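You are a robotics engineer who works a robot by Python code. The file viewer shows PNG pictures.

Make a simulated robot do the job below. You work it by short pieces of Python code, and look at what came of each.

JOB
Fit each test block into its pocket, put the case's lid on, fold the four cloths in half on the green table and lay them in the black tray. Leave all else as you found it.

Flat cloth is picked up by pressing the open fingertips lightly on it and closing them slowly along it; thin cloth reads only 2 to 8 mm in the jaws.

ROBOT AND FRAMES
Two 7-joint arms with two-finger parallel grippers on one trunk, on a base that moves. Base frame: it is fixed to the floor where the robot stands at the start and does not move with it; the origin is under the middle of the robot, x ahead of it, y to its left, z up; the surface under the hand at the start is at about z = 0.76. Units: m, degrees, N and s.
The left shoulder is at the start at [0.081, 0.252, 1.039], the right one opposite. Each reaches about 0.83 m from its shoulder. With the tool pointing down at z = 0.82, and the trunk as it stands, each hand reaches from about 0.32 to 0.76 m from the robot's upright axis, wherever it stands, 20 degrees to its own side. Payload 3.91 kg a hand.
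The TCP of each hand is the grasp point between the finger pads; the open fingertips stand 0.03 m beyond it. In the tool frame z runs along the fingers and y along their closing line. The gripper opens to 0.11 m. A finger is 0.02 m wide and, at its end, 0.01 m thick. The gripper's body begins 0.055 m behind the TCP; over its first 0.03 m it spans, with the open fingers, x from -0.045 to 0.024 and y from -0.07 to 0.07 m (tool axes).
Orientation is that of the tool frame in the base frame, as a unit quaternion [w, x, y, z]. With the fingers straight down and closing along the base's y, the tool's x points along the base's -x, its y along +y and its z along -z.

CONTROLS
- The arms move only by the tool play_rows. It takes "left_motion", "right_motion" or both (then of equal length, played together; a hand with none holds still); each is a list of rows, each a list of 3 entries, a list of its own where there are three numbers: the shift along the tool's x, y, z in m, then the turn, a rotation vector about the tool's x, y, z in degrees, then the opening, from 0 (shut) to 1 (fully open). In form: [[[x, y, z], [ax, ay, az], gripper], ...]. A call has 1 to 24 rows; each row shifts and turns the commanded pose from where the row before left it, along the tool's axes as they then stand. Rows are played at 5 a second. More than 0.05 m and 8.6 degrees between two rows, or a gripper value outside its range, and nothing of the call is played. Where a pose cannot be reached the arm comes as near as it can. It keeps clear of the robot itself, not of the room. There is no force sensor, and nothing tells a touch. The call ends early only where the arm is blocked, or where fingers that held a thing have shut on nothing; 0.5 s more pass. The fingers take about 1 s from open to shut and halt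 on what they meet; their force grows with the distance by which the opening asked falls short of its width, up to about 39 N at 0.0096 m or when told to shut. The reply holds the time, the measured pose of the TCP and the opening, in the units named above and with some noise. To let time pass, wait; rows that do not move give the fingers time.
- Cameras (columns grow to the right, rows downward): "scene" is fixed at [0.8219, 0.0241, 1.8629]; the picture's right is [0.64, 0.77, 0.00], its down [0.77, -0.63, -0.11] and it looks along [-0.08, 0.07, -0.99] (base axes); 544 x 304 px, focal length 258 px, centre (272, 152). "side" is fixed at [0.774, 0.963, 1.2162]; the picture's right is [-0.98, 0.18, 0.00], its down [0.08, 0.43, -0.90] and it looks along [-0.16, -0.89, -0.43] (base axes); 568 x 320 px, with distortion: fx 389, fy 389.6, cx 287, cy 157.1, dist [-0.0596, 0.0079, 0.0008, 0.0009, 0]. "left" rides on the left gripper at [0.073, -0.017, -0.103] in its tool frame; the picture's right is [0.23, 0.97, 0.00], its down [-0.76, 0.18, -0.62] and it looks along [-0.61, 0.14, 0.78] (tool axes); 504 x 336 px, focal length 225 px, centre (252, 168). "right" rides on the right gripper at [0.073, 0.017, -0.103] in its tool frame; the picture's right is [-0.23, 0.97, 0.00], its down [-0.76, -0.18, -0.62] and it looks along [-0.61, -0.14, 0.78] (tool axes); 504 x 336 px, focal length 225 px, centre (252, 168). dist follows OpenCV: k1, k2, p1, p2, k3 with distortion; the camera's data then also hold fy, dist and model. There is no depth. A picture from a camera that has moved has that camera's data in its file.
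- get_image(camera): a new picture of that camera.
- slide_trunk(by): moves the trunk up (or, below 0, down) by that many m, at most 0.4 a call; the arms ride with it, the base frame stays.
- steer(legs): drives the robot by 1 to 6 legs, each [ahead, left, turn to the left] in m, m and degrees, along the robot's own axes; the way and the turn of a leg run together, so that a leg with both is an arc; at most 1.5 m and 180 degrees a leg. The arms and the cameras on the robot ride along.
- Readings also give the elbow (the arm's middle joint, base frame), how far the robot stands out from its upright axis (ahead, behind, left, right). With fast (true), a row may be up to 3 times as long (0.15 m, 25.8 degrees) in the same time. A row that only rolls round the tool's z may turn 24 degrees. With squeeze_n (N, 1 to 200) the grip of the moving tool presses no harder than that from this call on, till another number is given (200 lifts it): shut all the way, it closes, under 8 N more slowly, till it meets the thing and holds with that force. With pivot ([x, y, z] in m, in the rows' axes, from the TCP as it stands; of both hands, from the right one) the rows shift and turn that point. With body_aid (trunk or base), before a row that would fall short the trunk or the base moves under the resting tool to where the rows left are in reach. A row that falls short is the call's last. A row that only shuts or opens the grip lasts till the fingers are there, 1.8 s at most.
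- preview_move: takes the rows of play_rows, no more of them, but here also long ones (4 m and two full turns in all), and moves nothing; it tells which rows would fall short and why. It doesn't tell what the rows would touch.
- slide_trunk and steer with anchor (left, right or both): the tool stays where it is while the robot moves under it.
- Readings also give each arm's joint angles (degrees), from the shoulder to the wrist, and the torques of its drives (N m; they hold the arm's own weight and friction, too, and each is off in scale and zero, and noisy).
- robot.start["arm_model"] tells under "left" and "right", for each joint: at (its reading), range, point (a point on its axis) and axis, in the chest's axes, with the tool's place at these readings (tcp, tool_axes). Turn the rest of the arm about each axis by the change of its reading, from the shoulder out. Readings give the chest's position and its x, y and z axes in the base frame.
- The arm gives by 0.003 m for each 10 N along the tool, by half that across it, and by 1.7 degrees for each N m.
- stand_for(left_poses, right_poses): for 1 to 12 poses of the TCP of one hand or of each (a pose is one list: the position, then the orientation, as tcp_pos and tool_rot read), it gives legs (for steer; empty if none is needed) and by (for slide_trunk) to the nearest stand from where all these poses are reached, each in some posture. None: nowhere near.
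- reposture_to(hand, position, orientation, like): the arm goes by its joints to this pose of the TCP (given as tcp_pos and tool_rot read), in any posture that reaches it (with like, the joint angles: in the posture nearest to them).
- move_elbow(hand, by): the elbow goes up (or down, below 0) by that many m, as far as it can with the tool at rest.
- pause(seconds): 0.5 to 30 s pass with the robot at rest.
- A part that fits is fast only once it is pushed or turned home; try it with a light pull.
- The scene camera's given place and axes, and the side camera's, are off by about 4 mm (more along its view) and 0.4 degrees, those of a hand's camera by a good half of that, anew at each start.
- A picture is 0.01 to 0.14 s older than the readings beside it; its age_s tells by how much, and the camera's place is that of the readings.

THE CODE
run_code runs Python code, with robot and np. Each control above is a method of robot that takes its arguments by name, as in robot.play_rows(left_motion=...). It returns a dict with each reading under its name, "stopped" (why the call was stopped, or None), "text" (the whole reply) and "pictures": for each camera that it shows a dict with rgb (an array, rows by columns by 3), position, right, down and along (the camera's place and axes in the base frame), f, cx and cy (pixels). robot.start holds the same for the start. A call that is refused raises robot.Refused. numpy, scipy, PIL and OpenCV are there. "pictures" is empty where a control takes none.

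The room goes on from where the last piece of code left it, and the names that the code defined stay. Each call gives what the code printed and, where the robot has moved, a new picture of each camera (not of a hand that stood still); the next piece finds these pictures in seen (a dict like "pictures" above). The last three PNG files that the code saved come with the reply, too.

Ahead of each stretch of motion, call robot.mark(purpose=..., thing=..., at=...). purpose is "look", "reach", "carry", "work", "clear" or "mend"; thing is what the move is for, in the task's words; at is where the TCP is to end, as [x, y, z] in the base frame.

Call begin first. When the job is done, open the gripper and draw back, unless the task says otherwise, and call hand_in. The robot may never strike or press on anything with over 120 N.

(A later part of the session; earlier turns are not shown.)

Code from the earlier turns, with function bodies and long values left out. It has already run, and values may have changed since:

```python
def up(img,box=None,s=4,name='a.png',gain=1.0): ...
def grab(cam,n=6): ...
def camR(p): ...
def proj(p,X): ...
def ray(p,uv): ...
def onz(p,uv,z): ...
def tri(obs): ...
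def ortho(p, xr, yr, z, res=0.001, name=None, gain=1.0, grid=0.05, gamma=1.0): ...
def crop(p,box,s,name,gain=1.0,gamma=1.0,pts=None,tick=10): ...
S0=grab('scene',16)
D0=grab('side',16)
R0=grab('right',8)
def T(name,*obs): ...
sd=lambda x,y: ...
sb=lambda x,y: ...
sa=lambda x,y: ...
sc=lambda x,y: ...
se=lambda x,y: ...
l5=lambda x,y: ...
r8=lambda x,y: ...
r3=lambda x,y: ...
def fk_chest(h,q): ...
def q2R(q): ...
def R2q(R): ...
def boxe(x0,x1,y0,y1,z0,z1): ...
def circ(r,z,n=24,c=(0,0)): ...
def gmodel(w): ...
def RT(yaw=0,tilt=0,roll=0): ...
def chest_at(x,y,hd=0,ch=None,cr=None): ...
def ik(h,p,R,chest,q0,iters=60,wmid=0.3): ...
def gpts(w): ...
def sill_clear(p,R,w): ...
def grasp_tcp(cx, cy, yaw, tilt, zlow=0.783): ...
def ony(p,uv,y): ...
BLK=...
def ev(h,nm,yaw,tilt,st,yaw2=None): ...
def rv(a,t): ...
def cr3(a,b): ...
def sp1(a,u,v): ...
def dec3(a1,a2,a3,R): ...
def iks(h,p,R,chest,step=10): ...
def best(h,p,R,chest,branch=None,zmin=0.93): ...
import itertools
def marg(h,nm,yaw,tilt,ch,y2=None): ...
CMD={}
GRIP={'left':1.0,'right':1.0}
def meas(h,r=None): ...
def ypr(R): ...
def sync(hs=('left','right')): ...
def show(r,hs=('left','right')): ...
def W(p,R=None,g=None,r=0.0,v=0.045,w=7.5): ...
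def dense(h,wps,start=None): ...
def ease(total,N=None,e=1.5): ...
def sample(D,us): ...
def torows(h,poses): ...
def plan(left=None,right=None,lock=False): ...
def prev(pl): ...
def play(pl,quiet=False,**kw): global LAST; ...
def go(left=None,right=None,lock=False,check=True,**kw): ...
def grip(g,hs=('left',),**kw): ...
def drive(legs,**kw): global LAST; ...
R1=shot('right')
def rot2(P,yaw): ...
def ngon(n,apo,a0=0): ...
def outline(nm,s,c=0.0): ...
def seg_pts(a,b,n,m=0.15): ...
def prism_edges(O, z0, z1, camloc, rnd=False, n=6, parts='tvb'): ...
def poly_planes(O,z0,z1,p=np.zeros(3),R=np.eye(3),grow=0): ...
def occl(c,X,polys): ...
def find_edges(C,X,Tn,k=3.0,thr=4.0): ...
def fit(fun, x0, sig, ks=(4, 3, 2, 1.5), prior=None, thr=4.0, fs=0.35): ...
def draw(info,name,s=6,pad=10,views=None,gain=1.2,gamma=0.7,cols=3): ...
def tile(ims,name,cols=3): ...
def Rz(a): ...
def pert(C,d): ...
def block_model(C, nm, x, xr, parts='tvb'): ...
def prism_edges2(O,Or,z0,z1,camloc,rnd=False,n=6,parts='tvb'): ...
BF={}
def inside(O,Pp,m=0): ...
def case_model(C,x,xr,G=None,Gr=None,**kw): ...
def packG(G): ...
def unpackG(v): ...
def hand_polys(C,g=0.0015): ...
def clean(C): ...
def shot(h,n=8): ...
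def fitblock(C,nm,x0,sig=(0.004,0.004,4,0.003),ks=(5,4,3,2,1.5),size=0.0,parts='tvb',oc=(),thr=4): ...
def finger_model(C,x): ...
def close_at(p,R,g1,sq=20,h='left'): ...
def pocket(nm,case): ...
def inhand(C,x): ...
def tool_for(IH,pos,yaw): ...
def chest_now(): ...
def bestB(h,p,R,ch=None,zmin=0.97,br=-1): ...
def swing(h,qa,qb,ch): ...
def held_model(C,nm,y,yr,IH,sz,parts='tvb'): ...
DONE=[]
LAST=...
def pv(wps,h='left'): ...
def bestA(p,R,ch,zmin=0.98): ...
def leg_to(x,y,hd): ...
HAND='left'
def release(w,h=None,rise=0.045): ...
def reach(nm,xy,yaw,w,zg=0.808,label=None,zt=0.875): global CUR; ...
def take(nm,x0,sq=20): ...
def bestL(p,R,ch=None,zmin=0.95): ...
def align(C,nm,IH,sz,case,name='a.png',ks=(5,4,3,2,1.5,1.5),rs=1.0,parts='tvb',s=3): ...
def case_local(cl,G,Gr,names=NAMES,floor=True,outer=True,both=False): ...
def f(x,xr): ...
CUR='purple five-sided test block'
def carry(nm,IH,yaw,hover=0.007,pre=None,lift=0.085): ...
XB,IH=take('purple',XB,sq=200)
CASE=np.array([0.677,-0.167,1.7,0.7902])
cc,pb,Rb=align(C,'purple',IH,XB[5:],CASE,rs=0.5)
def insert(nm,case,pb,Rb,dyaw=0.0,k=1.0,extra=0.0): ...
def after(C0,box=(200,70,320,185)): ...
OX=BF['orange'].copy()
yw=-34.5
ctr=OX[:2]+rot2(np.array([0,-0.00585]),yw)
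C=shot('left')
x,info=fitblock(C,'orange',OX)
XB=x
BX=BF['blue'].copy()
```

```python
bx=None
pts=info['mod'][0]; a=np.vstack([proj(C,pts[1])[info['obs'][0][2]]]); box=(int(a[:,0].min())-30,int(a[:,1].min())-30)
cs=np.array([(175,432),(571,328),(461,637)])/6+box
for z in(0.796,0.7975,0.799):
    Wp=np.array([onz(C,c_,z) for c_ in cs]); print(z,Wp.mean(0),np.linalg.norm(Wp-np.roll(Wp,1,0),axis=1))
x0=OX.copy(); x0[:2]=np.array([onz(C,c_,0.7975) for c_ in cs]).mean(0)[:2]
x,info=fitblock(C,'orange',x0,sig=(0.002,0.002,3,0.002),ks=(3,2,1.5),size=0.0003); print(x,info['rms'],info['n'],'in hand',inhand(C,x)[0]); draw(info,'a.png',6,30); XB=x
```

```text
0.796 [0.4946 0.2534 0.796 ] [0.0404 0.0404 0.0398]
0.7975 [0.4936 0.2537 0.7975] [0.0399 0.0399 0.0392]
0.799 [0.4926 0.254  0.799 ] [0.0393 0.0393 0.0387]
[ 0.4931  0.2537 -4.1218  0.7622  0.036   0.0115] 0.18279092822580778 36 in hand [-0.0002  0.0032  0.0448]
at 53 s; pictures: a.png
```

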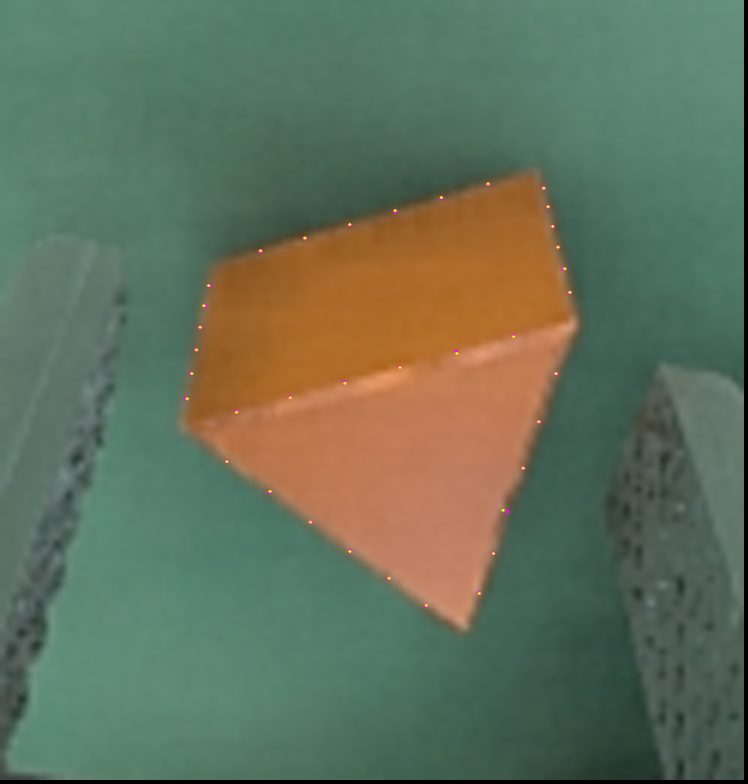

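```python
p,R=CMD['left']
def take2(nm,x0,p,R,g1,sq=200):
    r=close_at(p,R,g1,sq,HAND)
    C=shot(HAND)
    x,info=fit(lambda x,xr:[(C,*block_model(C,nm,x,xr),hand_polys(C,0.0003))],x0,[0.002,0.002,0 if nm in('red','white') else 3,0.0005,0]+[0]*(len(x0)-5),ks=(4,3,2,1.5))
    IH=inhand(C,x); print('block',x,'rms %.2f'%info['rms'],info['n'],'in hand',IH[0]); draw(info,'b.png',5,20)
    return x,IH
XB,IH=take2('orange',XB,p+R@[0,-0.0038,-0.001],R,0.046/0.11)
CASE=np.array([0.6775,-0.1672,1.7,0.790])
r=carry('orange',IH,1.7)
C=shot('left'); cc,pb,Rb=align(C,'orange',IH,XB[5:],CASE,rs=0.5)
```

```text
rows 2
t 53.2 stopped None base [0.0819, -0.3849, -19.8] chest [0.1391, -0.4085, 1.0503]
  left [0.4894 0.2483 0.8082] [-34.6  -0.1  -0.1] open 0.0332 q [-39.2, 56.4, 78.7, 90.1, 80.6, -93.3, -47.6] tau [-2.23, 6.18, 7.92, 0.76, 0.06, -0.17, -0.06] el [0.1979, 0.15, 0.9861]
     meas-cmd mm [ 0.7 -0.5 -0.3] deg [-0.1  0.1 -0.1]
block [ 0.4928  0.2535 -3.9125  0.7622  0.036   0.0115] rms 0.20 25 in hand [0.0007 0.0066 0.0459]
target [ 0.6413 -0.1415  0.8429] [-28.8639  -0.1313  -0.1196]
rows 16
t 56.9 stopped None base [0.0819, -0.3849, -19.8] chest [0.1393, -0.4085, 1.0502]
  left [ 0.6414 -0.1424  0.8428] [-29.   -0.1  -0.1] open 0.0332 q [-47.4, 101.9, 78.7, 113.2, 90.9, -87.0, 25.7] tau [11.55, 1.46, 7.44, 0.01, -0.05, 0.01, -0.07] el [0.44, 0.0911, 1.049]
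     meas-cmd mm [ 0.1 -0.9 -0.1] deg [-0.  -0.  -0.1]
held shift [ 0.     -0.      0.0001  0.0831  0.2957 -0.156 ] rms 0.25 n 30 | case [ 0.6775 -0.1681  1.7162  0.7903  0.34    0.1739] rms 0.24 med 0.11 n 193 sd [0.0001 0.0001 0.0542 0.0001 0.1032 0.1338]
block-pocket mm [ 0.14 -0.42  6.34] block yaw,pitch,roll [ 1.44  0.17 -0.26]
at 57 s; pictures: scene, left, side, b.png, a.png
```

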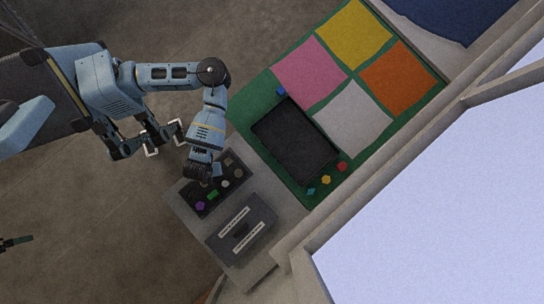

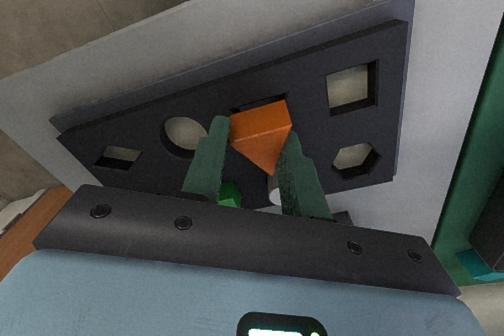

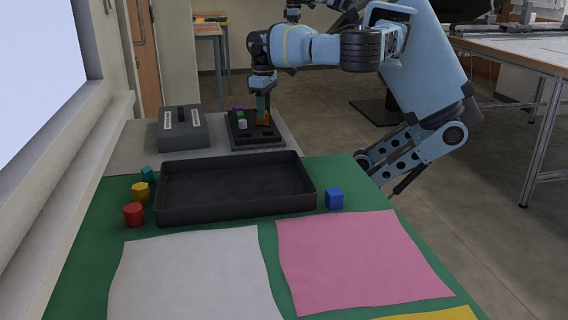

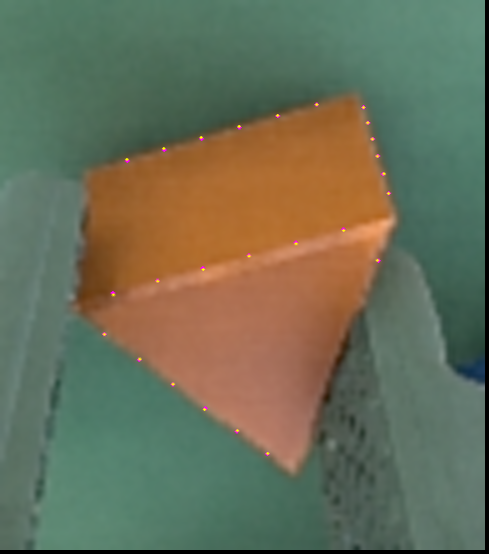

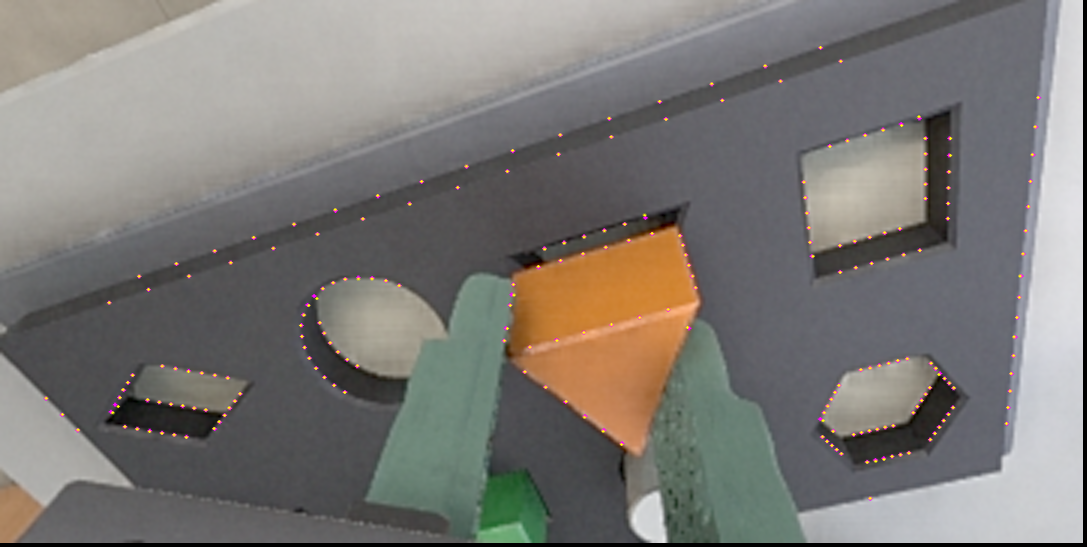

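```python
r=insert('orange',cc,pb,Rb,dyaw=0.2,k=0.9)
C1=after(C)
```

```text
rows 6
t 58.4 stopped None base [0.0819, -0.3849, -19.8] chest [0.1392, -0.4085, 1.0502]
  left [ 0.6414 -0.1422  0.8222] [-29.   -0.1  -0.1] open 0.0332 q [-48.8, 102.1, 76.7, 113.0, 89.3, -84.0, 25.7] tau [11.31, 2.28, 7.64, -0.51, 0.0, -0.05, -0.08] el [0.4409, 0.0899, 1.0451]
     meas-cmd mm [ 0.2 -1.1 -0.4] deg [-0.  -0.  -0.3]
at 58 s; pictures: scene, left, side, a.png
```

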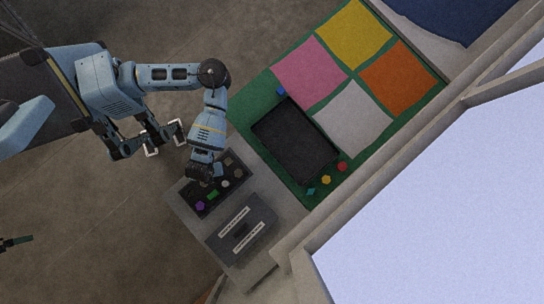

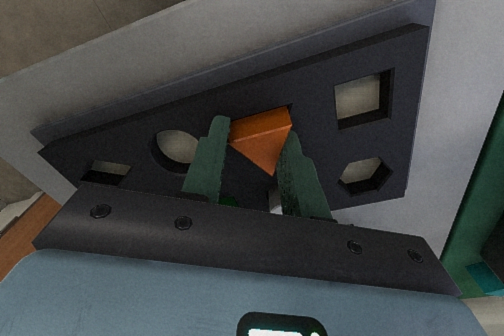

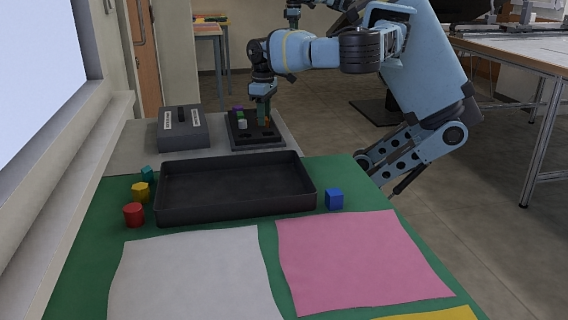

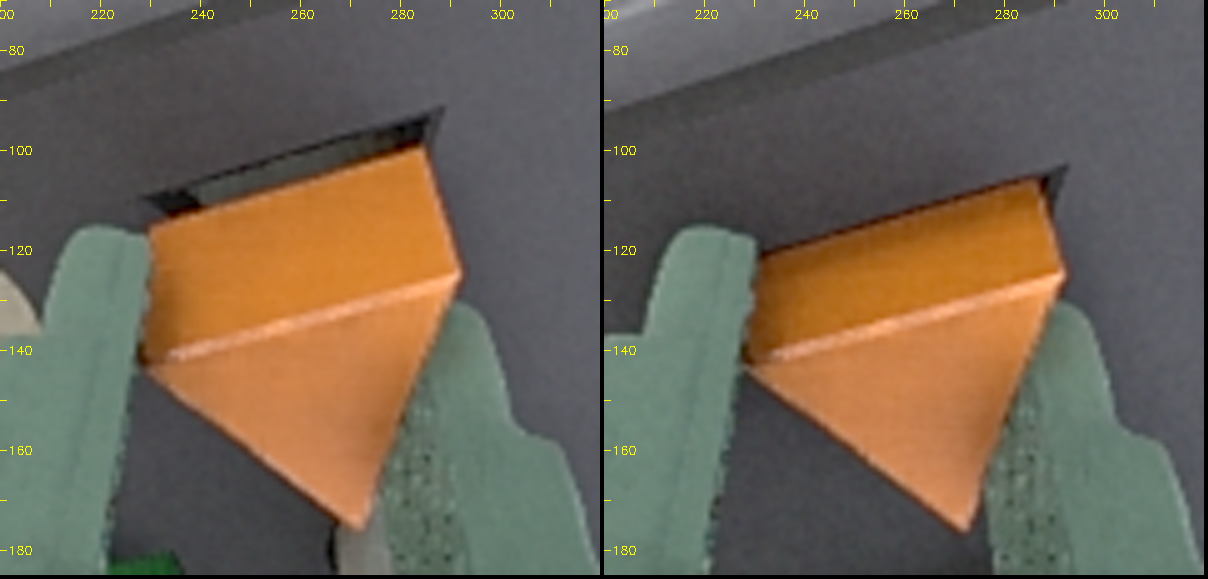

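```python
DONE.append('orange')
release(0.044)
BX[:2]=[0.5492,0.291]
r=reach('blue',BX[:2],4.7,0.054,zg=0.8085,label='blue square test block',zt=0.88)
C=shot('left')
x,info=fitblock(C,'blue',BX,sig=(0.003,0.003,3,0.001),ks=(7,6,5,4,3,2,1.5)); print(x,info['rms'],info['n'],'in hand',inhand(C,x)[0]); draw(info,'a.png',6,30); XB=x
```

```text
rows 15
t 62.4 stopped None base [0.0819, -0.3849, -19.8] chest [0.1393, -0.4088, 1.0496]
  left [0.5483 0.2894 0.8078] [ 4.5 -0.  -0.1] open 0.0532 q [-36.6, 69.3, 74.3, 69.3, 82.6, -90.4, -16.2] tau [0.92, 7.26, 7.0, 0.97, -0.01, 0.02, -0.05] el [0.2719, 0.153, 1.0002]
     meas-cmd mm [-0.  -0.3 -0.7] deg [-0.1 -0.  -0.2]
[0.5469 0.2932 4.2971 0.7624 0.036  0.0149] 0.16871445654620873 36 in hand [0.0013 0.0041 0.0454]
at 62 s; pictures: scene, left, side, a.png
```

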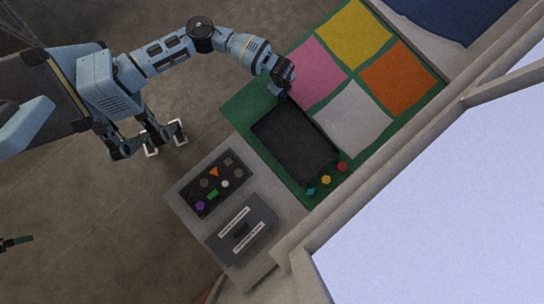

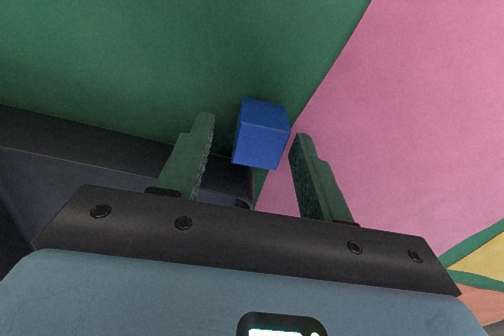

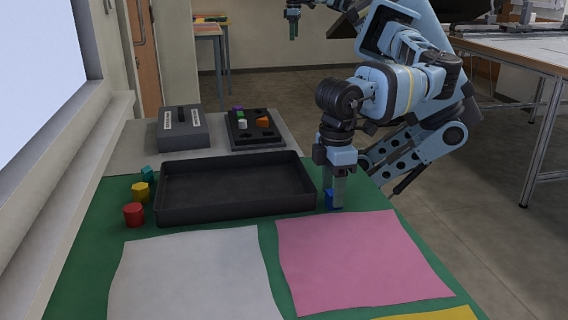

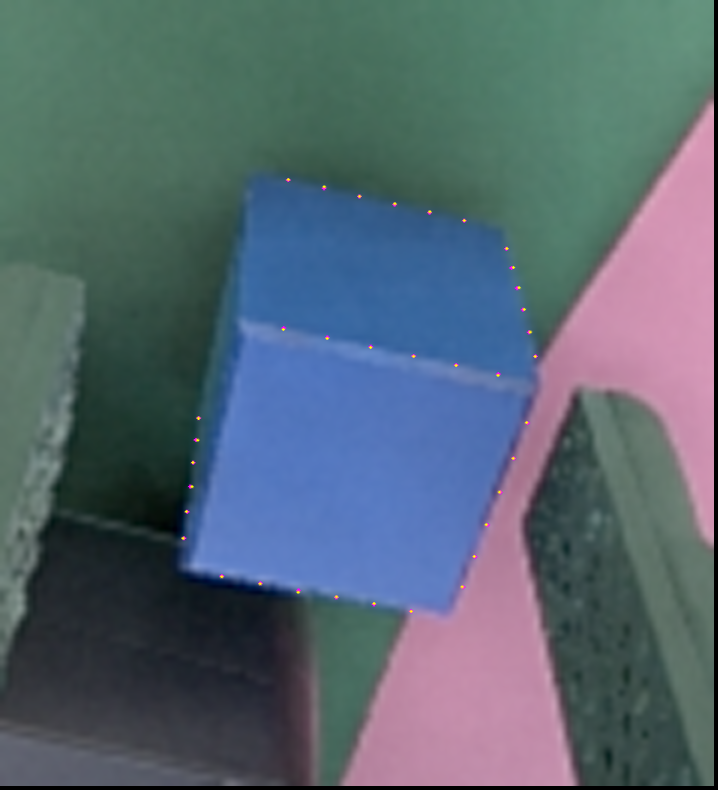

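```python
p,R=CMD['left']
XB,IH=take2('blue',XB,p+R@[0.002,0.0029,-0.0005],R,0.043/0.11)
CASE=np.array([0.6773,-0.1675,1.7,0.7903])
r=carry('blue',IH,1.7,lift=0.095)
C=shot('left'); cc,pb,Rb=align(C,'blue',IH,XB[5:],CASE,rs=0.5)
```

```text
rows 2
t 63.1 stopped None base [0.0819, -0.3849, -19.8] chest [0.1393, -0.4088, 1.0496]
  left [0.5465 0.2918 0.8087] [ 4.5  0.1 -0.1] open 0.0288 q [-36.5, 69.1, 74.7, 69.0, 82.5, -90.6, -16.7] tau [0.36, 6.98, 7.14, 1.44, -0.03, -0.06, -0.02] el [0.2712, 0.153, 1.0001]
     meas-cmd mm [ 0.4 -0.6 -0.3] deg [-0.1 -0.1 -0.2]
block [0.5463 0.2927 4.4514 0.7624 0.036  0.0149] rms 0.15 24 in hand [-0.0001  0.001   0.0463]
target [ 0.6415 -0.071   0.8436] [ 1.7808  0.0486 -0.1793]
rows 16
t 66.6 stopped None base [0.0819, -0.3849, -19.8] chest [0.1394, -0.4088, 1.0492]
  left [ 0.6412 -0.0719  0.8435] [ 1.8  0.1 -0.5] open 0.0288 q [-39.1, 93.1, 71.3, 110.5, 90.6, -87.9, 45.1] tau [9.15, 3.77, 7.81, -0.21, -0.01, 0.03, -0.09] el [0.3969, 0.1179, 1.0431]
     meas-cmd mm [-0.3 -0.9 -0.1] deg [-0.3 -0.1  0.1]
held shift [ 0.0001 -0.      0.0001  0.1028  0.2577 -0.2917] rms 0.12 n 24 | case [ 0.6761 -0.1663  1.7555  0.7906  0.5115  0.4259] rms 0.24 med 0.16 n 106 sd [0.0001 0.0002 0.0842 0.0003 0.1577 0.1761]
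block-pocket mm [ 1.07 -2.32  6.31] block yaw,pitch,roll [ 1.47 -0.18 -0.68]
at 67 s; pictures: scene, left, side, b.png, a.png
```

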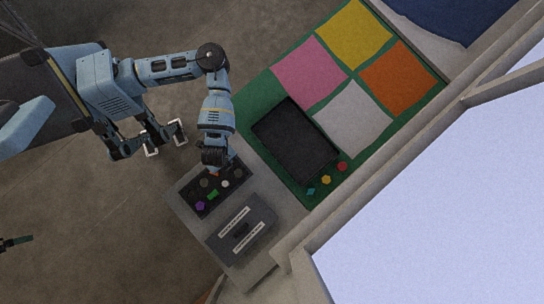

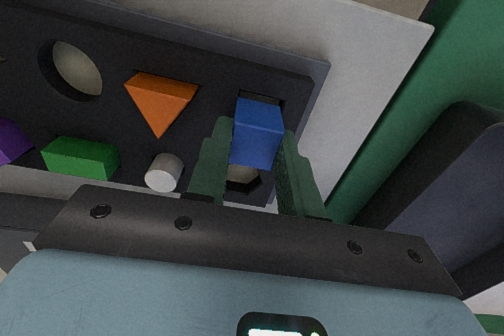

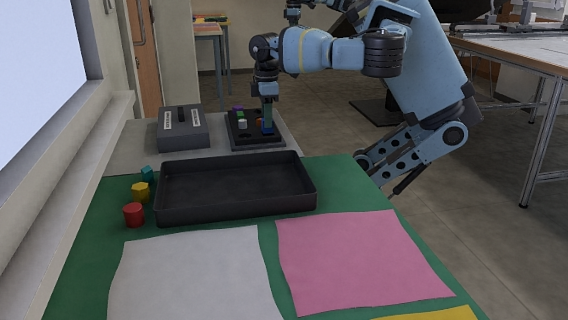

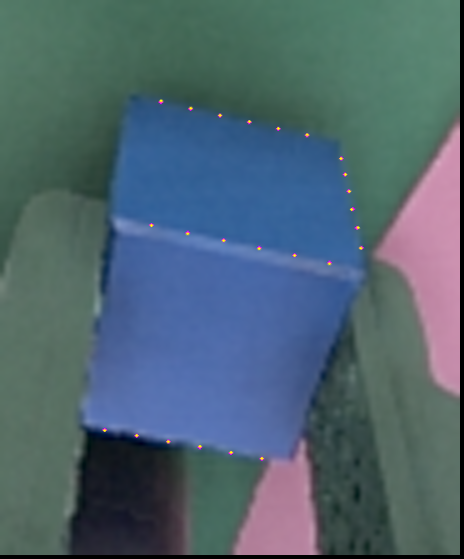

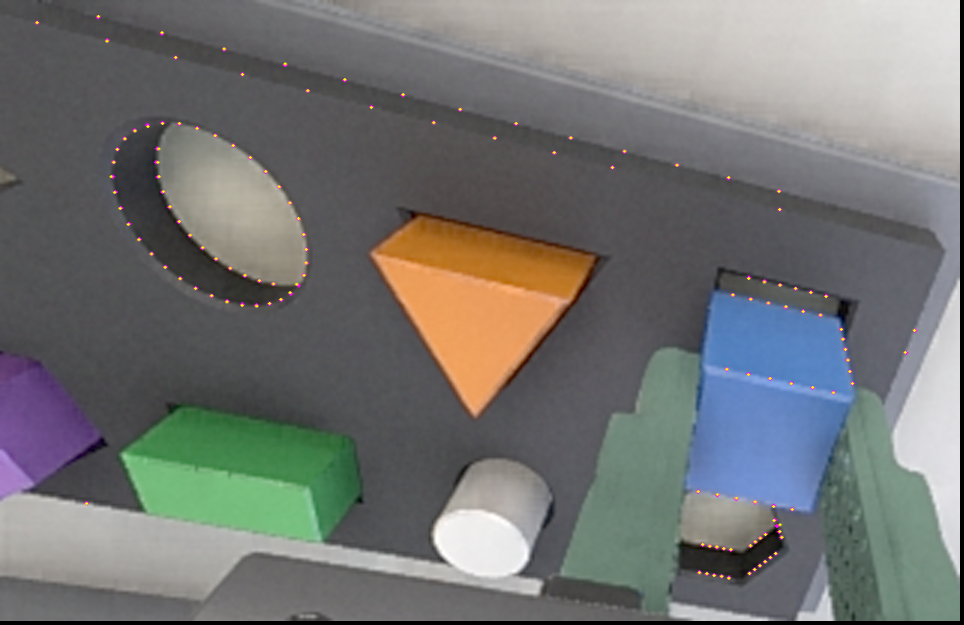

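```python
r=insert('blue',cc,pb,Rb,dyaw=0.2,k=0.95)
C1=after(C)
```

```text
rows 6
t 68.1 stopped None base [0.0819, -0.3849, -19.8] chest [0.1394, -0.4088, 1.0492]
  left [ 0.6406 -0.0691  0.8232] [ 1.9 -0.  -0.5] open 0.0288 q [-40.5, 92.9, 69.2, 110.3, 89.3, -84.8, 44.8] tau [9.21, 3.9, 7.73, 0.03, -0.03, 0.01, -0.04] el [0.3961, 0.119, 1.0398]
     meas-cmd mm [ 0.1 -0.3 -0.1] deg [-0.3  0.  -0. ]
at 68 s; pictures: scene, left, side, a.png
```

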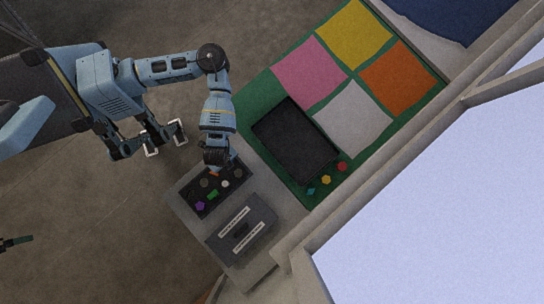

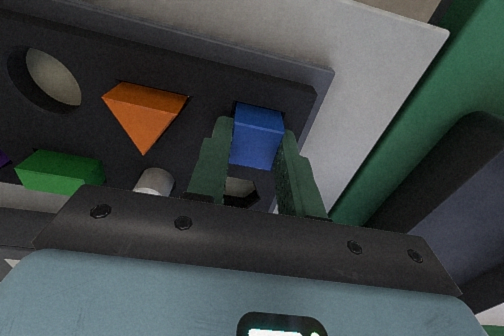

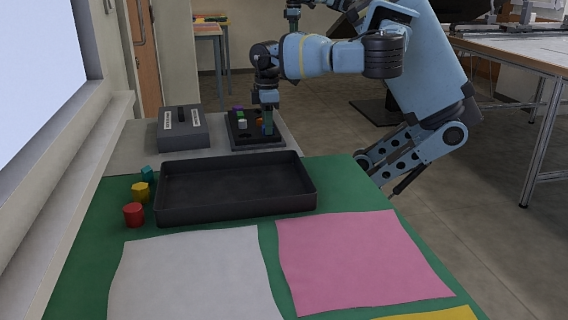

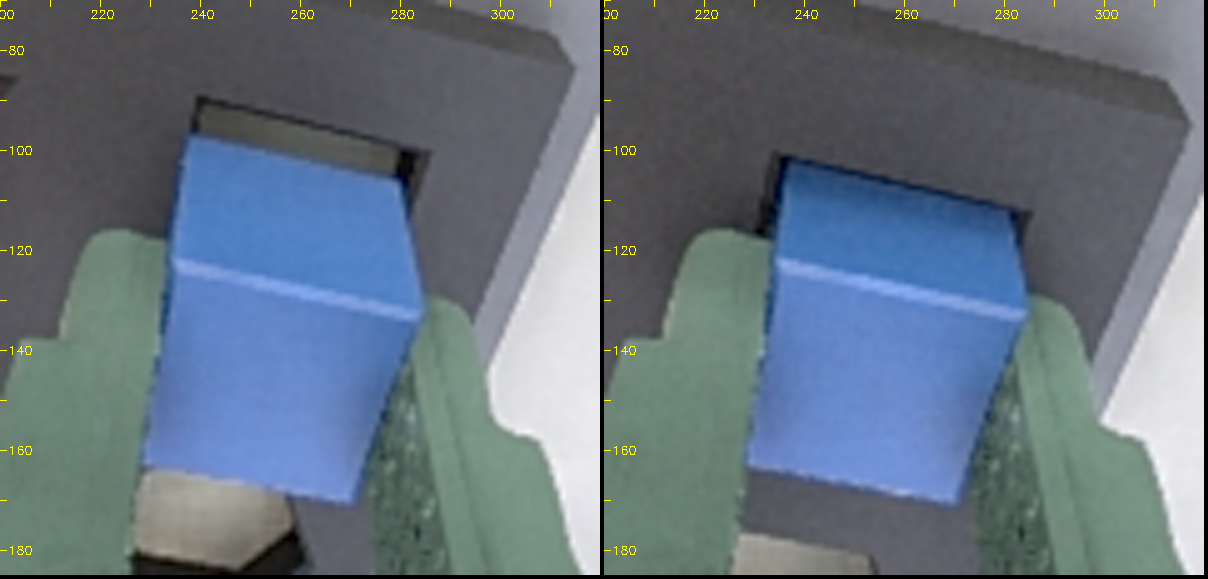

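```python
def bestC(h,p,R,ch,zmin=0.96,step=8):
    if h=='left': o=[s for s in iks(h,p,R,ch,step) if s[2][2]>zmin and s[1][5]<0 and s[1][0]<50]
    else: o=[s for s in iks(h,p,R,ch,step) if s[2][2]>zmin and s[1][5]>0 and s[1][0]>70]
    return max(o,key=lambda s:s[0]) if o else (0,np.zeros(7),np.zeros(3))
def both(h,nm,yw,tl,ch):
    a=bestC(h,*grasp_tcp(*BLK[nm],yw,tl),ch)[0]
    if a==0: return (0,0,yw)
    return (round(a),round(bestC(h,*grasp_tcp(*pocket(nm,CASE)[:2],yw,tl,0.795),ch)[0]),yw)
res=[]
for h,xs,ys,hs in[('left',(0.17,0.2,0.23,0.26),(-0.3,-0.22,-0.14,-0.06,0.02),(-10,-20,-30,-40,-50)),('right',(0.21,0.24,0.27,0.3),(0.22,0.28,0.34,0.4),(10,0,-10,-20))]:
  for st in itertools.product(xs,ys,hs):
    ch=chest_at(*st); k=lambda t:min(t[:2])
    a=max([both(h,'red',y,28,ch) for y in(-20,0,20)],key=k)
    if k(a)==0: continue
    b=max([both(h,'yellow',y,33,ch) for y in(30,-30)],key=k); c=max([both(h,'teal',y,43,ch) for y in(60,-60)],key=k)
    l=max([(round(bestC(h,(0.893,-0.193,0.845),RT(y+3),ch)[0]),round(bestC(h,(0.68,-0.168,0.87),RT(y),ch)[0]),y) for y in(-88,92)],key=k)
    res.append((min(k(a),k(b),k(c)),h,st,a,b,c,l))
for h in('left','right'):
    for a in sorted([t for t in res if t[1]==h],key=lambda t:-t[0])[:10]: print(a)
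```

```text
(12, 'left', (0.17, 0.02, -50), (35, 13, -20), (37, 13, 30), (44, 12, -60), (14, 22, -88))
(8, 'left', (0.17, -0.06, -40), (50, 9, -20), (48, 10, 30), (57, 8, -60), (9, 21, -88))
(8, 'left', (0.2, 0.02, -50), (30, 8, -20), (34, 9, 30), (36, 10, -60), (16, 22, -88))
(6, 'left', (0.17, -0.22, -20), (30, 7, 0), (30, 10, 30), (15, 6, -60), (0, 17, -88))
(6, 'left', (0.17, -0.14, -30), (59, 6, 0), (44, 8, 30), (18, 6, -60), (3, 19, -88))
(5, 'left', (0.2, -0.06, -40), (40, 6, -20), (41, 6, 30), (53, 5, -60), (12, 20, -88))
(4, 'left', (0.23, 0.02, -50), (27, 5, -20), (28, 4, 30), (31, 7, -60), (18, 20, -88))
(2, 'left', (0.2, -0.22, -10), (18, 2, -20), (19, 11, 30), (10, 7, -60), (0, 4, -88))
(2, 'left', (0.2, -0.22, -20), (40, 3, 0), (35, 4, 30), (15, 2, -60), (1, 18, -88))
(2, 'left', (0.2, -0.14, -30), (52, 3, 0), (47, 4, 30), (53, 2, -60), (7, 19, -88))
(23, 'right', (0.24, 0.4, -10), (23, 23, 0), (27, 23, -30), (27, 30, 60), (0, 26, -88))
(21, 'right', (0.21, 0.4, 0), (37, 30, 0), (41, 21, -30), (38, 28, 60), (0, 24, -88))
(19, 'right', (0.3, 0.4, 10), (42, 28, 0), (24, 19, 30), (43, 34, 60), (35, 32, 92))
(19, 'right', (0.3, 0.4, 0), (38, 30, 20), (19, 22, 30), (45, 33, 60), (32, 30, -88))
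(18, 'right', (0.24, 0.34, 10), (37, 25, 20), (22, 18, 30), (41, 37, 60), (35, 35, 92))
(18, 'right', (0.27, 0.4, 10), (43, 29, 0), (18, 23, 30), (46, 33, 60), (35, 34, 92))
(18, 'right', (0.27, 0.4, -10), (28, 23, 0), (32, 18, -30), (48, 32, 60), (0, 26, -88))
(17, 'right', (0.3, 0.4, -20), (17, 19, 20), (20, 20, -30), (36, 31, 60), (0, 27, -88))
(16, 'right', (0.21, 0.34, 0), (28, 22, 0), (32, 16, -30), (28, 21, -60), (0, 25, -88))
(16, 'right', (0.24, 0.4, 0), (42, 31, 0), (40, 16, -30), (31, 26, -60), (0, 18, -88))
at 68 s; pictures: none, as the robot has not moved
```

```python
for st in [(0.25,0.35,0),(0.27,0.35,0),(0.26,0.38,0),(0.28,0.38,0),(0.27,0.37,5),(0.27,0.37,-5)]:
    ch=chest_at(*st); print(st)
    for nm,yw,tl in [('red',0,28),('yellow',30,33),('yellow',-30,33),('teal',-60,45)]:
        b=bestC('right',*grasp_tcp(*BLK[nm],yw,tl),ch,step=4); b2=bestC('right',*grasp_tcp(*pocket(nm,CASE)[:2],yw,tl,0.795),ch,step=4)
        print('  ',nm,yw,'pick m%.0f'%b[0],b[1].round(0),'place m%.0f'%b2[0],b2[1].round(0),b2[2].round(2))
    for tl in(0,15):
        Rl=RT(-85,tl); b=bestC('right',np.array([0.893,-0.193,0.822])-Rl[:,2]*0.02,Rl,ch);b2=bestC('right',np.array([0.677,-0.167,0.84])-Rl[:,2]*0.02,RT(-88,tl),ch)
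        print('   lid',tl,'pick m%.0f'%b[0],b[1].round(0),'place m%.0f'%b2[0],b2[1].round(0))
```

```text
(0.25, 0.35, 0)
   red 0 pick m36 [ 117.   13.  -89.   67. -119.   71. -121.] place m24 [139.   2. 109. 120. 110.  81.  55.] [0.65 0.06 1.12]
   yellow 30 pick m13 [ 131.   30. -115.   78.  -91.   40. -159.] place m16 [151.  -7. 126. 122. 104.  75.  35.] [0.63 0.11 1.18]
   yellow -30 pick m39 [ 125.   16. -105.   70. -118.   75.  -88.] place m10 [ 133.   83. -112.  134. -131.   78.  -92.] [ 0.4  -0.23  1.04]
   teal -60 pick m29 [ 127.   12. -116.   62. -117.   86.  -64.] place m19 [  76.  103.  -65.  125. -143.   71.  -76.] [ 0.31 -0.23  1.08]
   lid 0 pick m26 [ 125.   14.  100.   28.   80.   87. -137.] place m20 [ 79.  86. -41. 105. -92.  95. -74.]
   lid 15 pick m33 [ 132.   45. -114.   48.  -88.   80.  -91.] place m16 [ 101.   84.  -66.  113. -105.   99.  -65.]
(0.27, 0.35, 0)
   red 0 pick m39 [ 117.   16.  -90.   74. -120.   73. -117.] place m22 [129.   0. 102. 122. 115.  92.  55.] [0.68 0.07 1.07]
   yellow 30 pick m19 [ 138.   30. -125.   84.  -89.   34. -153.] place m17 [151.  -6. 125. 126. 104.  77.  32.] [0.65 0.11 1.18]
   yellow -30 pick m38 [ 126.   19. -106.   77. -118.   77.  -84.] place m6 [ 150.   86. -129.  138. -132.   78.  -91.] [ 0.4  -0.23  1.04]
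   teal -60 pick m27 [ 129.   14. -117.   69. -117.   88.  -60.] place m16 [ 122.  105. -105.  128. -146.   76.  -85.] [ 0.29 -0.23  1.03]
   lid 0 pick m32 [ 132.   47. -113.   43.  -73.   83. -102.] place m2 [ 166.    3.  130.  109.   49.   46. -170.]
   lid 15 pick m32 [ 130.   51. -106.   58.  -96.   83.  -87.] place m15 [  77.   87.  -41.  116. -105.  100.  -65.]
(0.26, 0.38, 0)
   red 0 pick m42 [ 117.   19.  -89.   74. -120.   72. -120.] place m28 [136.   6. 106. 116. 110.  84.  55.] [0.66 0.06 1.1 ]
   yellow 30 pick m12 [ 132.   35. -116.   81.  -91.   39. -160.] place m20 [149.  -3. 121. 120. 102.  79.  34.] [0.65 0.12 1.17]
   yellow -30 pick m40 [ 126.   22. -106.   76. -118.   75.  -88.] place m8 [161. -14. 139. 134. 136.  41.  69.] [0.61 0.19 1.22]
   teal -60 pick m29 [ 128.   17. -117.   68. -118.   86.  -63.] place m21 [  77.  106.  -68.  122. -143.   65.  -78.] [ 0.3  -0.2   1.09]
   lid 0 pick m18 [ 121.   39.  -81.   20.  -97.   91. -115.] place m4 [ 165.    7.  129.  102.   45.   48. -168.]
   lid 15 pick m33 [ 132.   47. -114.   47.  -89.   79.  -95.] place m5 [ 165.   -1.  132.  111.   46.   31. -165.]
(0.28, 0.38, 0)
   red 0 pick m44 [ 120.   21.  -94.   80. -118.   71. -115.] place m26 [133.   7. 104. 118. 111.  88.  53.] [0.68 0.06 1.09]
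   yellow 30 pick m17 [ 139.   34. -127.   87.  -89.   33. -155.] place m21 [149.  -2. 120. 123. 102.  80.  31.] [0.67 0.12 1.17]
   yellow -30 pick m39 [ 127.   24. -107.   82. -119.   76.  -84.] place m6 [  87.   93.  -67.  138. -132.   74.  -97.] [ 0.37 -0.21  1.04]
   teal -60 pick m28 [ 130.   19. -119.   75. -118.   87.  -59.] place m19 [  72.  110.  -67.  125. -144.   62.  -74.] [ 0.31 -0.19  1.12]
   lid 0 pick m32 [ 131.   49. -112.   39.  -74.   83. -107.] place m26 [ 86.  94. -53. 106. -88.  89. -79.]
   lid 15 pick m32 [ 130.   53. -106.   56.  -96.   83.  -91.] place m2 [131. -17.  96. 114.  88.  68. 170.]
(0.27, 0.37, 5)
   red 0 pick m46 [ 122.   27.  -98.   83. -116.   69. -112.] place m24 [134.  13. 103. 120. 111.  89.  50.] [0.69 0.05 1.09]
   yellow 30 pick m21 [ 139.   41. -124.   90.  -95.   35. -151.] place m19 [136.  -3. 110. 125. 108.  95.  32.] [0.7  0.14 1.1 ]
   yellow -30 pick m38 [ 127.   30. -107.   86. -119.   77.  -82.] place m4 [ 110.   99.  -90.  140. -132.   74.  -96.] [ 0.38 -0.21  1.04]
   teal -60 pick m27 [ 131.   25. -120.   78. -117.   88.  -57.] place m17 [ 123.  116. -106.  127. -146.   72.  -90.] [ 0.28 -0.2   1.03]
   lid 0 pick m32 [ 134.   57. -115.   46.  -75.   83. -103.] place m31 [ 85. 102. -57. 108. -84.  84. -79.]
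   lid 15 pick m32 [ 132.   61. -107.   61.  -97.   83.  -89.] place m27 [ 73. 102. -46. 117. -98.  86. -67.]
(0.27, 0.37, -5)
   red 0 pick m33 [ 117.   10.  -90.   68. -119.   71. -122.] place m24 [145.   1. 115. 117. 106.  74.  53.] [0.64 0.05 1.15]
   yellow 30 pick m11 [ 131.   26. -114.   77.  -89.   39. -161.] place m16 [154.  -7. 130. 120. 101.  71.  35.] [0.62 0.1  1.19]
   yellow -30 pick m36 [ 123.   13. -101.   71. -120.   77.  -90.] place m11 [ 129.   80. -107.  133. -131.   76.  -95.] [ 0.38 -0.22  1.04]
   teal -60 pick m29 [ 127.    8. -116.   62. -117.   86.  -65.] place m20 [  79.   98.  -65.  123. -144.   72.  -81.] [ 0.29 -0.22  1.06]
   lid 0 pick m0 [0. 0. 0. 0. 0. 0. 0.] place m23 [ 147.   81. -115.  102.  -87.   88.  -77.]
   lid 15 pick m34 [ 131.   39. -113.   44.  -88.   80.  -95.] place m22 [ 148.   79. -117.  110. -101.   92.  -66.]
at 68 s; pictures: none, as the robot has not moved
```

```python
def bestC(h,p,R,ch,zmin=0.96,step=8):
    if h=='left': o=[s for s in iks(h,p,R,ch,step) if s[2][2]>zmin and s[1][5]<0 and s[1][0]<60 and s[1][4]>-40]
    else: o=[s for s in iks(h,p,R,ch,step) if s[2][2]>zmin and s[1][5]>0 and s[1][0]>70 and s[1][2]<-30 and s[1][4]<40]
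    return max(o,key=lambda s:s[0]) if o else (0,np.zeros(7),np.zeros(3))
res=[]
for st in itertools.product((0.19,0.21,0.23,0.25),(0.3,0.34,0.38,0.42),(8,0,-8)):
    ch=chest_at(*st); k=lambda t:min(t[:2]); h='right'
    a=max([both(h,'red',y,28,ch) for y in(-20,0)],key=k)
    if k(a)==0: continue
    b=max([both(h,'yellow',y,31,ch) for y in(30,-30)],key=k); c=both(h,'teal',-60,45,ch)
    l=[]
    for tl in(0,20):
        Rl=RT(-85,tl); l+=[round(bestC(h,np.array([0.893,-0.193,0.822])-Rl[:,2]*0.02,Rl,ch)[0]),round(bestC(h,np.array([0.677,-0.167,0.84])-Rl[:,2]*0.02,RT(-88,tl),ch)[0])]
    res.append((min(k(a),k(b),k(c)),st,a,b,c,l))
for a in sorted(res,key=lambda t:-t[0])[:20]: print(a)
```

```text
(24, (0.19, 0.42, 0), (29, 24, -20), (39, 28, -30), (33, 24, -60), [0, 25, 0, 23])
(23, (0.19, 0.42, 8), (44, 23, -20), (42, 23, -30), (32, 26, -60), [0, 24, 0, 22])
(23, (0.21, 0.42, 0), (34, 24, -20), (43, 24, -30), (33, 23, -60), [0, 25, 0, 23])
(22, (0.19, 0.38, 0), (22, 33, -20), (33, 24, -30), (27, 23, -60), [0, 26, 0, 22])
(21, (0.23, 0.42, 0), (38, 25, -20), (42, 21, -30), (31, 24, -60), [0, 25, 0, 21])
(20, (0.21, 0.38, 0), (27, 30, -20), (38, 20, -30), (32, 22, -60), [0, 26, 0, 22])
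(20, (0.21, 0.42, 8), (43, 22, -20), (41, 20, -30), (30, 25, -60), [0, 29, 18, 22])
(19, (0.19, 0.38, 8), (40, 30, -20), (41, 19, -30), (32, 24, -60), [0, 24, 18, 0])
(18, (0.21, 0.34, 0), (20, 23, -20), (32, 18, -30), (27, 19, -60), [0, 27, 28, 20])
(18, (0.23, 0.42, -8), (21, 25, -20), (31, 26, -30), (26, 18, -60), [0, 26, 0, 24])
(17, (0.23, 0.38, 0), (31, 27, -20), (40, 17, -30), (32, 21, -60), [0, 22, 32, 21])
(17, (0.25, 0.42, 0), (40, 25, -20), (40, 17, -30), (30, 23, -60), [0, 1, 32, 17])
(16, (0.19, 0.34, 8), (34, 23, -20), (40, 16, -30), (31, 23, -60), [0, 0, 35, 13])
(16, (0.23, 0.42, 8), (42, 22, -20), (40, 16, -30), (28, 24, -60), [0, 29, 35, 28])
(15, (0.21, 0.38, 8), (42, 27, -20), (39, 15, -30), (30, 23, -60), [0, 24, 35, 21])
(14, (0.23, 0.34, 0), (25, 20, -20), (36, 14, -30), (30, 20, -60), [0, 20, 34, 20])
(13, (0.19, 0.3, 8), (34, 19, 0), (38, 13, -30), (30, 18, -60), [10, 0, 33, 12])
(13, (0.21, 0.3, 0), (20, 21, 0), (25, 16, -30), (20, 13, -60), [0, 27, 33, 19])
(13, (0.25, 0.38, 0), (35, 24, -20), (39, 13, -30), (30, 22, -60), [0, 0, 33, 15])
(13, (0.25, 0.42, 8), (40, 21, -20), (38, 13, -30), (26, 22, -60), [0, 36, 34, 28])
at 68 s; pictures: none, as the robot has not moved
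```

```python
DONE.append('blue')
release(0.04)
def rel2base(p,st=None):
    x0,y0,h0=st or LAST['robot x, y, heading']; return np.r_[np.array([x0,y0])+rot2(np.array(p[:2]),h0),p[2]]
def base2rel(p,st=None):
    x0,y0,h0=st or LAST['robot x, y, heading']; return np.r_[rot2(np.array(p[:2])-[x0,y0],-h0),p[2]]
ST=(0.22,0.38,2.0); hd=LAST['robot x, y, heading'][2]
p0=CMD['left'][0]
pr=rel2base(base2rel([0.83,0.275,0.915],ST)); plf=rel2base([0.37,0.33,0.94])
CMD['right']=meas('right')
r=go(left=[W(p0+[0,0,0.07],r=0.03,v=0.03),W(plf,RT(hd))],right=[W(pr,RT(hd-12,27),0.062/0.11)])
CUR='red round test block'
robot.mark(purpose='reach',thing=CUR,at=[0.95,0.285,0.812])
r=drive([leg_to(*ST)])
HAND='right'
R2=shot('right')
```

```text
rows 8
t 70.8 stopped None base [0.0819, -0.3849, -19.8] chest [0.1393, -0.4087, 1.0501]
  left [ 0.5411 -0.2002  0.9397] [-19.7  -0.    0.1] open 0.0398 q [-33.0, 103.5, 83.3, 132.2, 104.8, -98.3, 56.6] tau [9.04, 3.42, 6.42, -1.9, 0.11, 0.06, -0.12] el [0.4411, 0.0869, 1.078]
     meas-cmd mm [-0.7 -0.5 -0.3] deg [ 0.1 -0.   0.1]
  right [ 0.6099 -0.7095  0.9149] [-31.9  26.9  -0. ] open 0.0618 q [131.3, 27.9, -92.4, 96.9, -109.7, 86.2, -98.3] tau [19.42, -1.05, 5.25, -1.17, -0.36, -0.11, -0.13] el [0.313, -0.877, 1.079]
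     meas-cmd mm [ 0.6 -0.6 -0.1] deg [ 0.   0.  -0.1]
t 78.8 stopped stopped in leg 1: the robot was blocked (the scanner: something stands in the base's way); the commanded pose is now the measured one base [0.1832, -0.0021, -8.6] chest [0.2492, -0.0118, 1.0503]
  left [0.603  0.2712 0.9396] [-8.4 -0.   0. ] open 0.0398 q [-33.0, 103.5, 83.3, 132.0, 104.9, -98.2, 56.4] tau [9.38, 4.19, 6.43, -2.01, 0.07, -0.02, -0.04] el [0.4481, 0.533, 1.078]
     meas-cmd mm [0. 0. 0.] deg [0. 0. 0.]
  right [ 0.7688 -0.2153  0.9147] [-20.5  26.9   0. ] open 0.0618 q [131.2, 28.0, -92.4, 97.1, -109.7, 86.2, -98.3] tau [20.08, -0.52, 5.04, -1.55, -0.35, -0.06, -0.1] el [0.511, -0.4381, 1.0791]
     meas-cmd mm [0. 0. 0.] deg [0. 0. 0.]
at 79 s; pictures: scene, right, left, side
```

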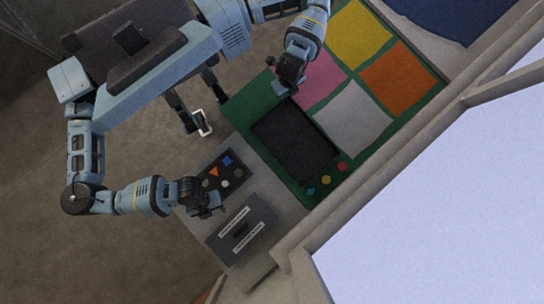

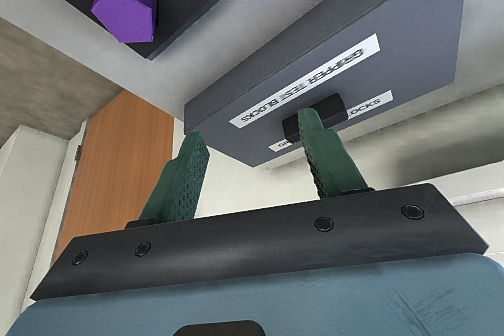

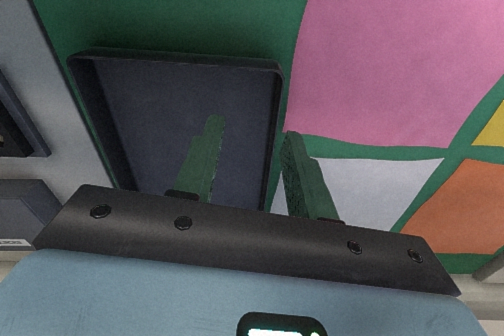

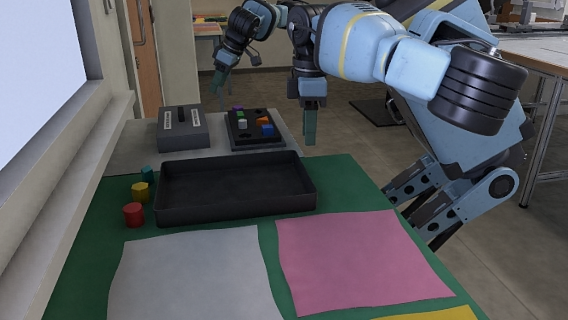

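```python
L12=shot('left')
def leg2(a,b):
    d=rot2(np.array(b[:2])-a[:2],-a[2]); th=np.radians(b[2]-a[2])
    if abs(th)>1e-3: d=np.linalg.solve(np.array([[np.sin(th),-(1-np.cos(th))],[1-np.cos(th),np.sin(th)]])/th,d)
    return [float(d[0]),float(d[1]),float(b[2]-a[2])]
a=LAST['robot x, y, heading']; m=(0.125,0.11,-5)
r=drive([leg2(a,m),leg2(m,ST)])
R3=shot('right')
```

```text
t 83.0 stopped None base [0.2226, 0.3782, 1.9] chest [0.2855, 0.3751, 1.0502]
  left [0.5817 0.7187 0.9399] [ 2.2 -0.   0. ] open 0.0398 q [-33.0, 103.5, 83.3, 132.0, 104.9, -98.2, 56.4] tau [9.26, 4.11, 6.44, -1.72, -0.02, -0.1, -0.05] el [0.381, 0.948, 1.0778]
     meas-cmd mm [0. 0. 0.] deg [0. 0. 0.]
  right [0.8339 0.2707 0.9149] [-10.   26.9   0. ] open 0.0618 q [131.2, 28.0, -92.4, 97.1, -109.7, 86.2, -98.3] tau [19.5, -0.16, 5.09, -0.96, -0.38, -0.13, -0.09] el [0.6212, 0.0051, 1.0789]
     meas-cmd mm [0. 0. 0.] deg [0. 0. 0.]
at 83 s; pictures: scene, right, left, side
```

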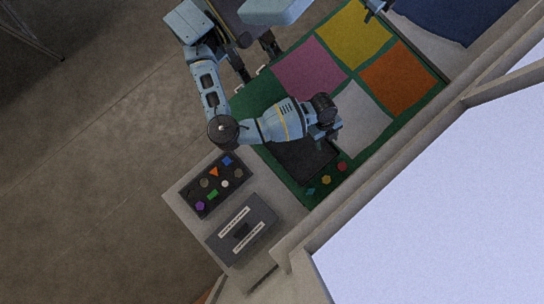

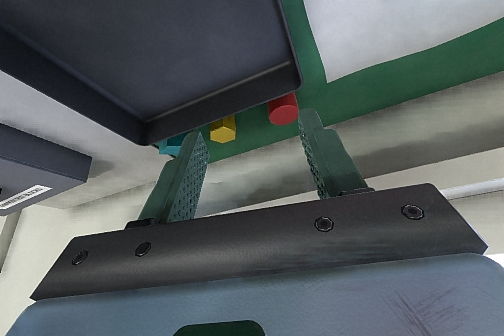

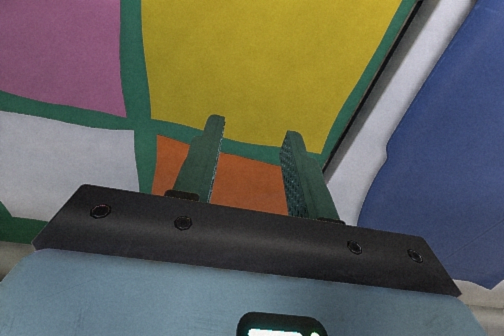

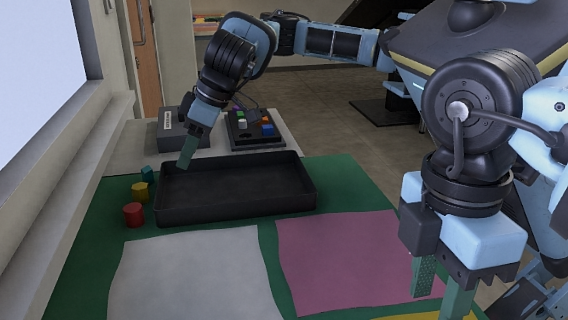

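```python
print(R3['tcp'],ypr(R3['Rt']))
ims=[]
def finger_model(C,x):
    w=C['w']; X=[];Tn=[]
    for s in(1,-1):
        y=s*(w/2+x[3])+x[1]
        for a,b in [((x[4],y,0.028),(x[4],y,-0.035)),((-x[4],y,0.028),(-x[4],y,-0.02)),((x[4],y,0.03),(-x[4],y,0.03))]:
            if (a[0]<0 or b[0]<0) and w<0.06: continue
            p,t=seg_pts(np.array(a),np.array(b),10); X.append(p+[x[0],0,x[2]]);Tn.append(t)
    return np.vstack(X)@C['Rt'].T+C['tcp'],np.vstack(Tn)@C['Rt'].T
x,info=fit(lambda x,xr:[(C,*finger_model(C,x),[]) for C in(R0,R1,R2,R3)],[0,0,0,0.0006,0.0098],[0.003,0.003,0.003,0.0005,0.0002],ks=(5,4,3,2)); print('fingers',x,info['rms'])
TRAYP=poly_planes(np.array([[0.918,0.312],[0.592,0.302],[0.598,0.09],[0.924,0.10]]),0.76,0.8065,grow=0.001)
FB=dict(red=[0.961,0.283,0,0.7615,0.036,0.0191],yellow=[0.96,0.197,-2,0.7615,0.036,0.017],teal=[0.957,0.117,-2,0.7615,0.036,0.0137,0.0235])
for nm in FB:
    x,info=fitblock(R3,nm,FB[nm],sig=(0.004,0.004,4,0.0015),oc=[TRAYP],ks=(5,4,3,2,1.5)) ; print(nm,x,info['rms'],info['n']); 
    if info['n']>0: ims+=draw(info,None,6)
    x2,info=fitblock([S0,D0],nm,FB[nm],sig=(0.004,0.004,4,0.002),ks=(2,1.5,1.2),parts='t'); print('   fixed cams',x2,info['rms'],info['n'])
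    FB[nm]=x
tile(ims,'a.png')
crop(R3,(120,50,330,180),6,'b.png',1.3,0.7)
```

```text
[0.8337 0.2707 0.9145] [-9.9716 26.9195  0.0732]
fingers [ 0.0003 -0.0003 -0.0036  0.0004  0.0097] 0.41673460746325103
red [0.9591 0.2776 0.     0.7647 0.036  0.0191] 0.2222103287060315 32
   fixed cams [0.9602 0.2845 0.     0.7649 0.036  0.0191] 0.3848822614960753 66
yellow [ 0.9603  0.191  -0.0385  0.7635  0.036   0.017 ] 0.25274900037776604 42
   fixed cams [ 0.9591  0.1976 -0.5428  0.7639  0.036   0.017 ] 0.30279272369980326 60
teal [ 0.9581  0.109  -5.7614  0.7623  0.036   0.0137  0.0235] 0.5054802155611674 13
   fixed cams [ 0.9571  0.1163 -1.1523  0.7625  0.036   0.0137  0.0235] 0.3515133538904719 42
at 83 s; pictures: a.png, b.png
```

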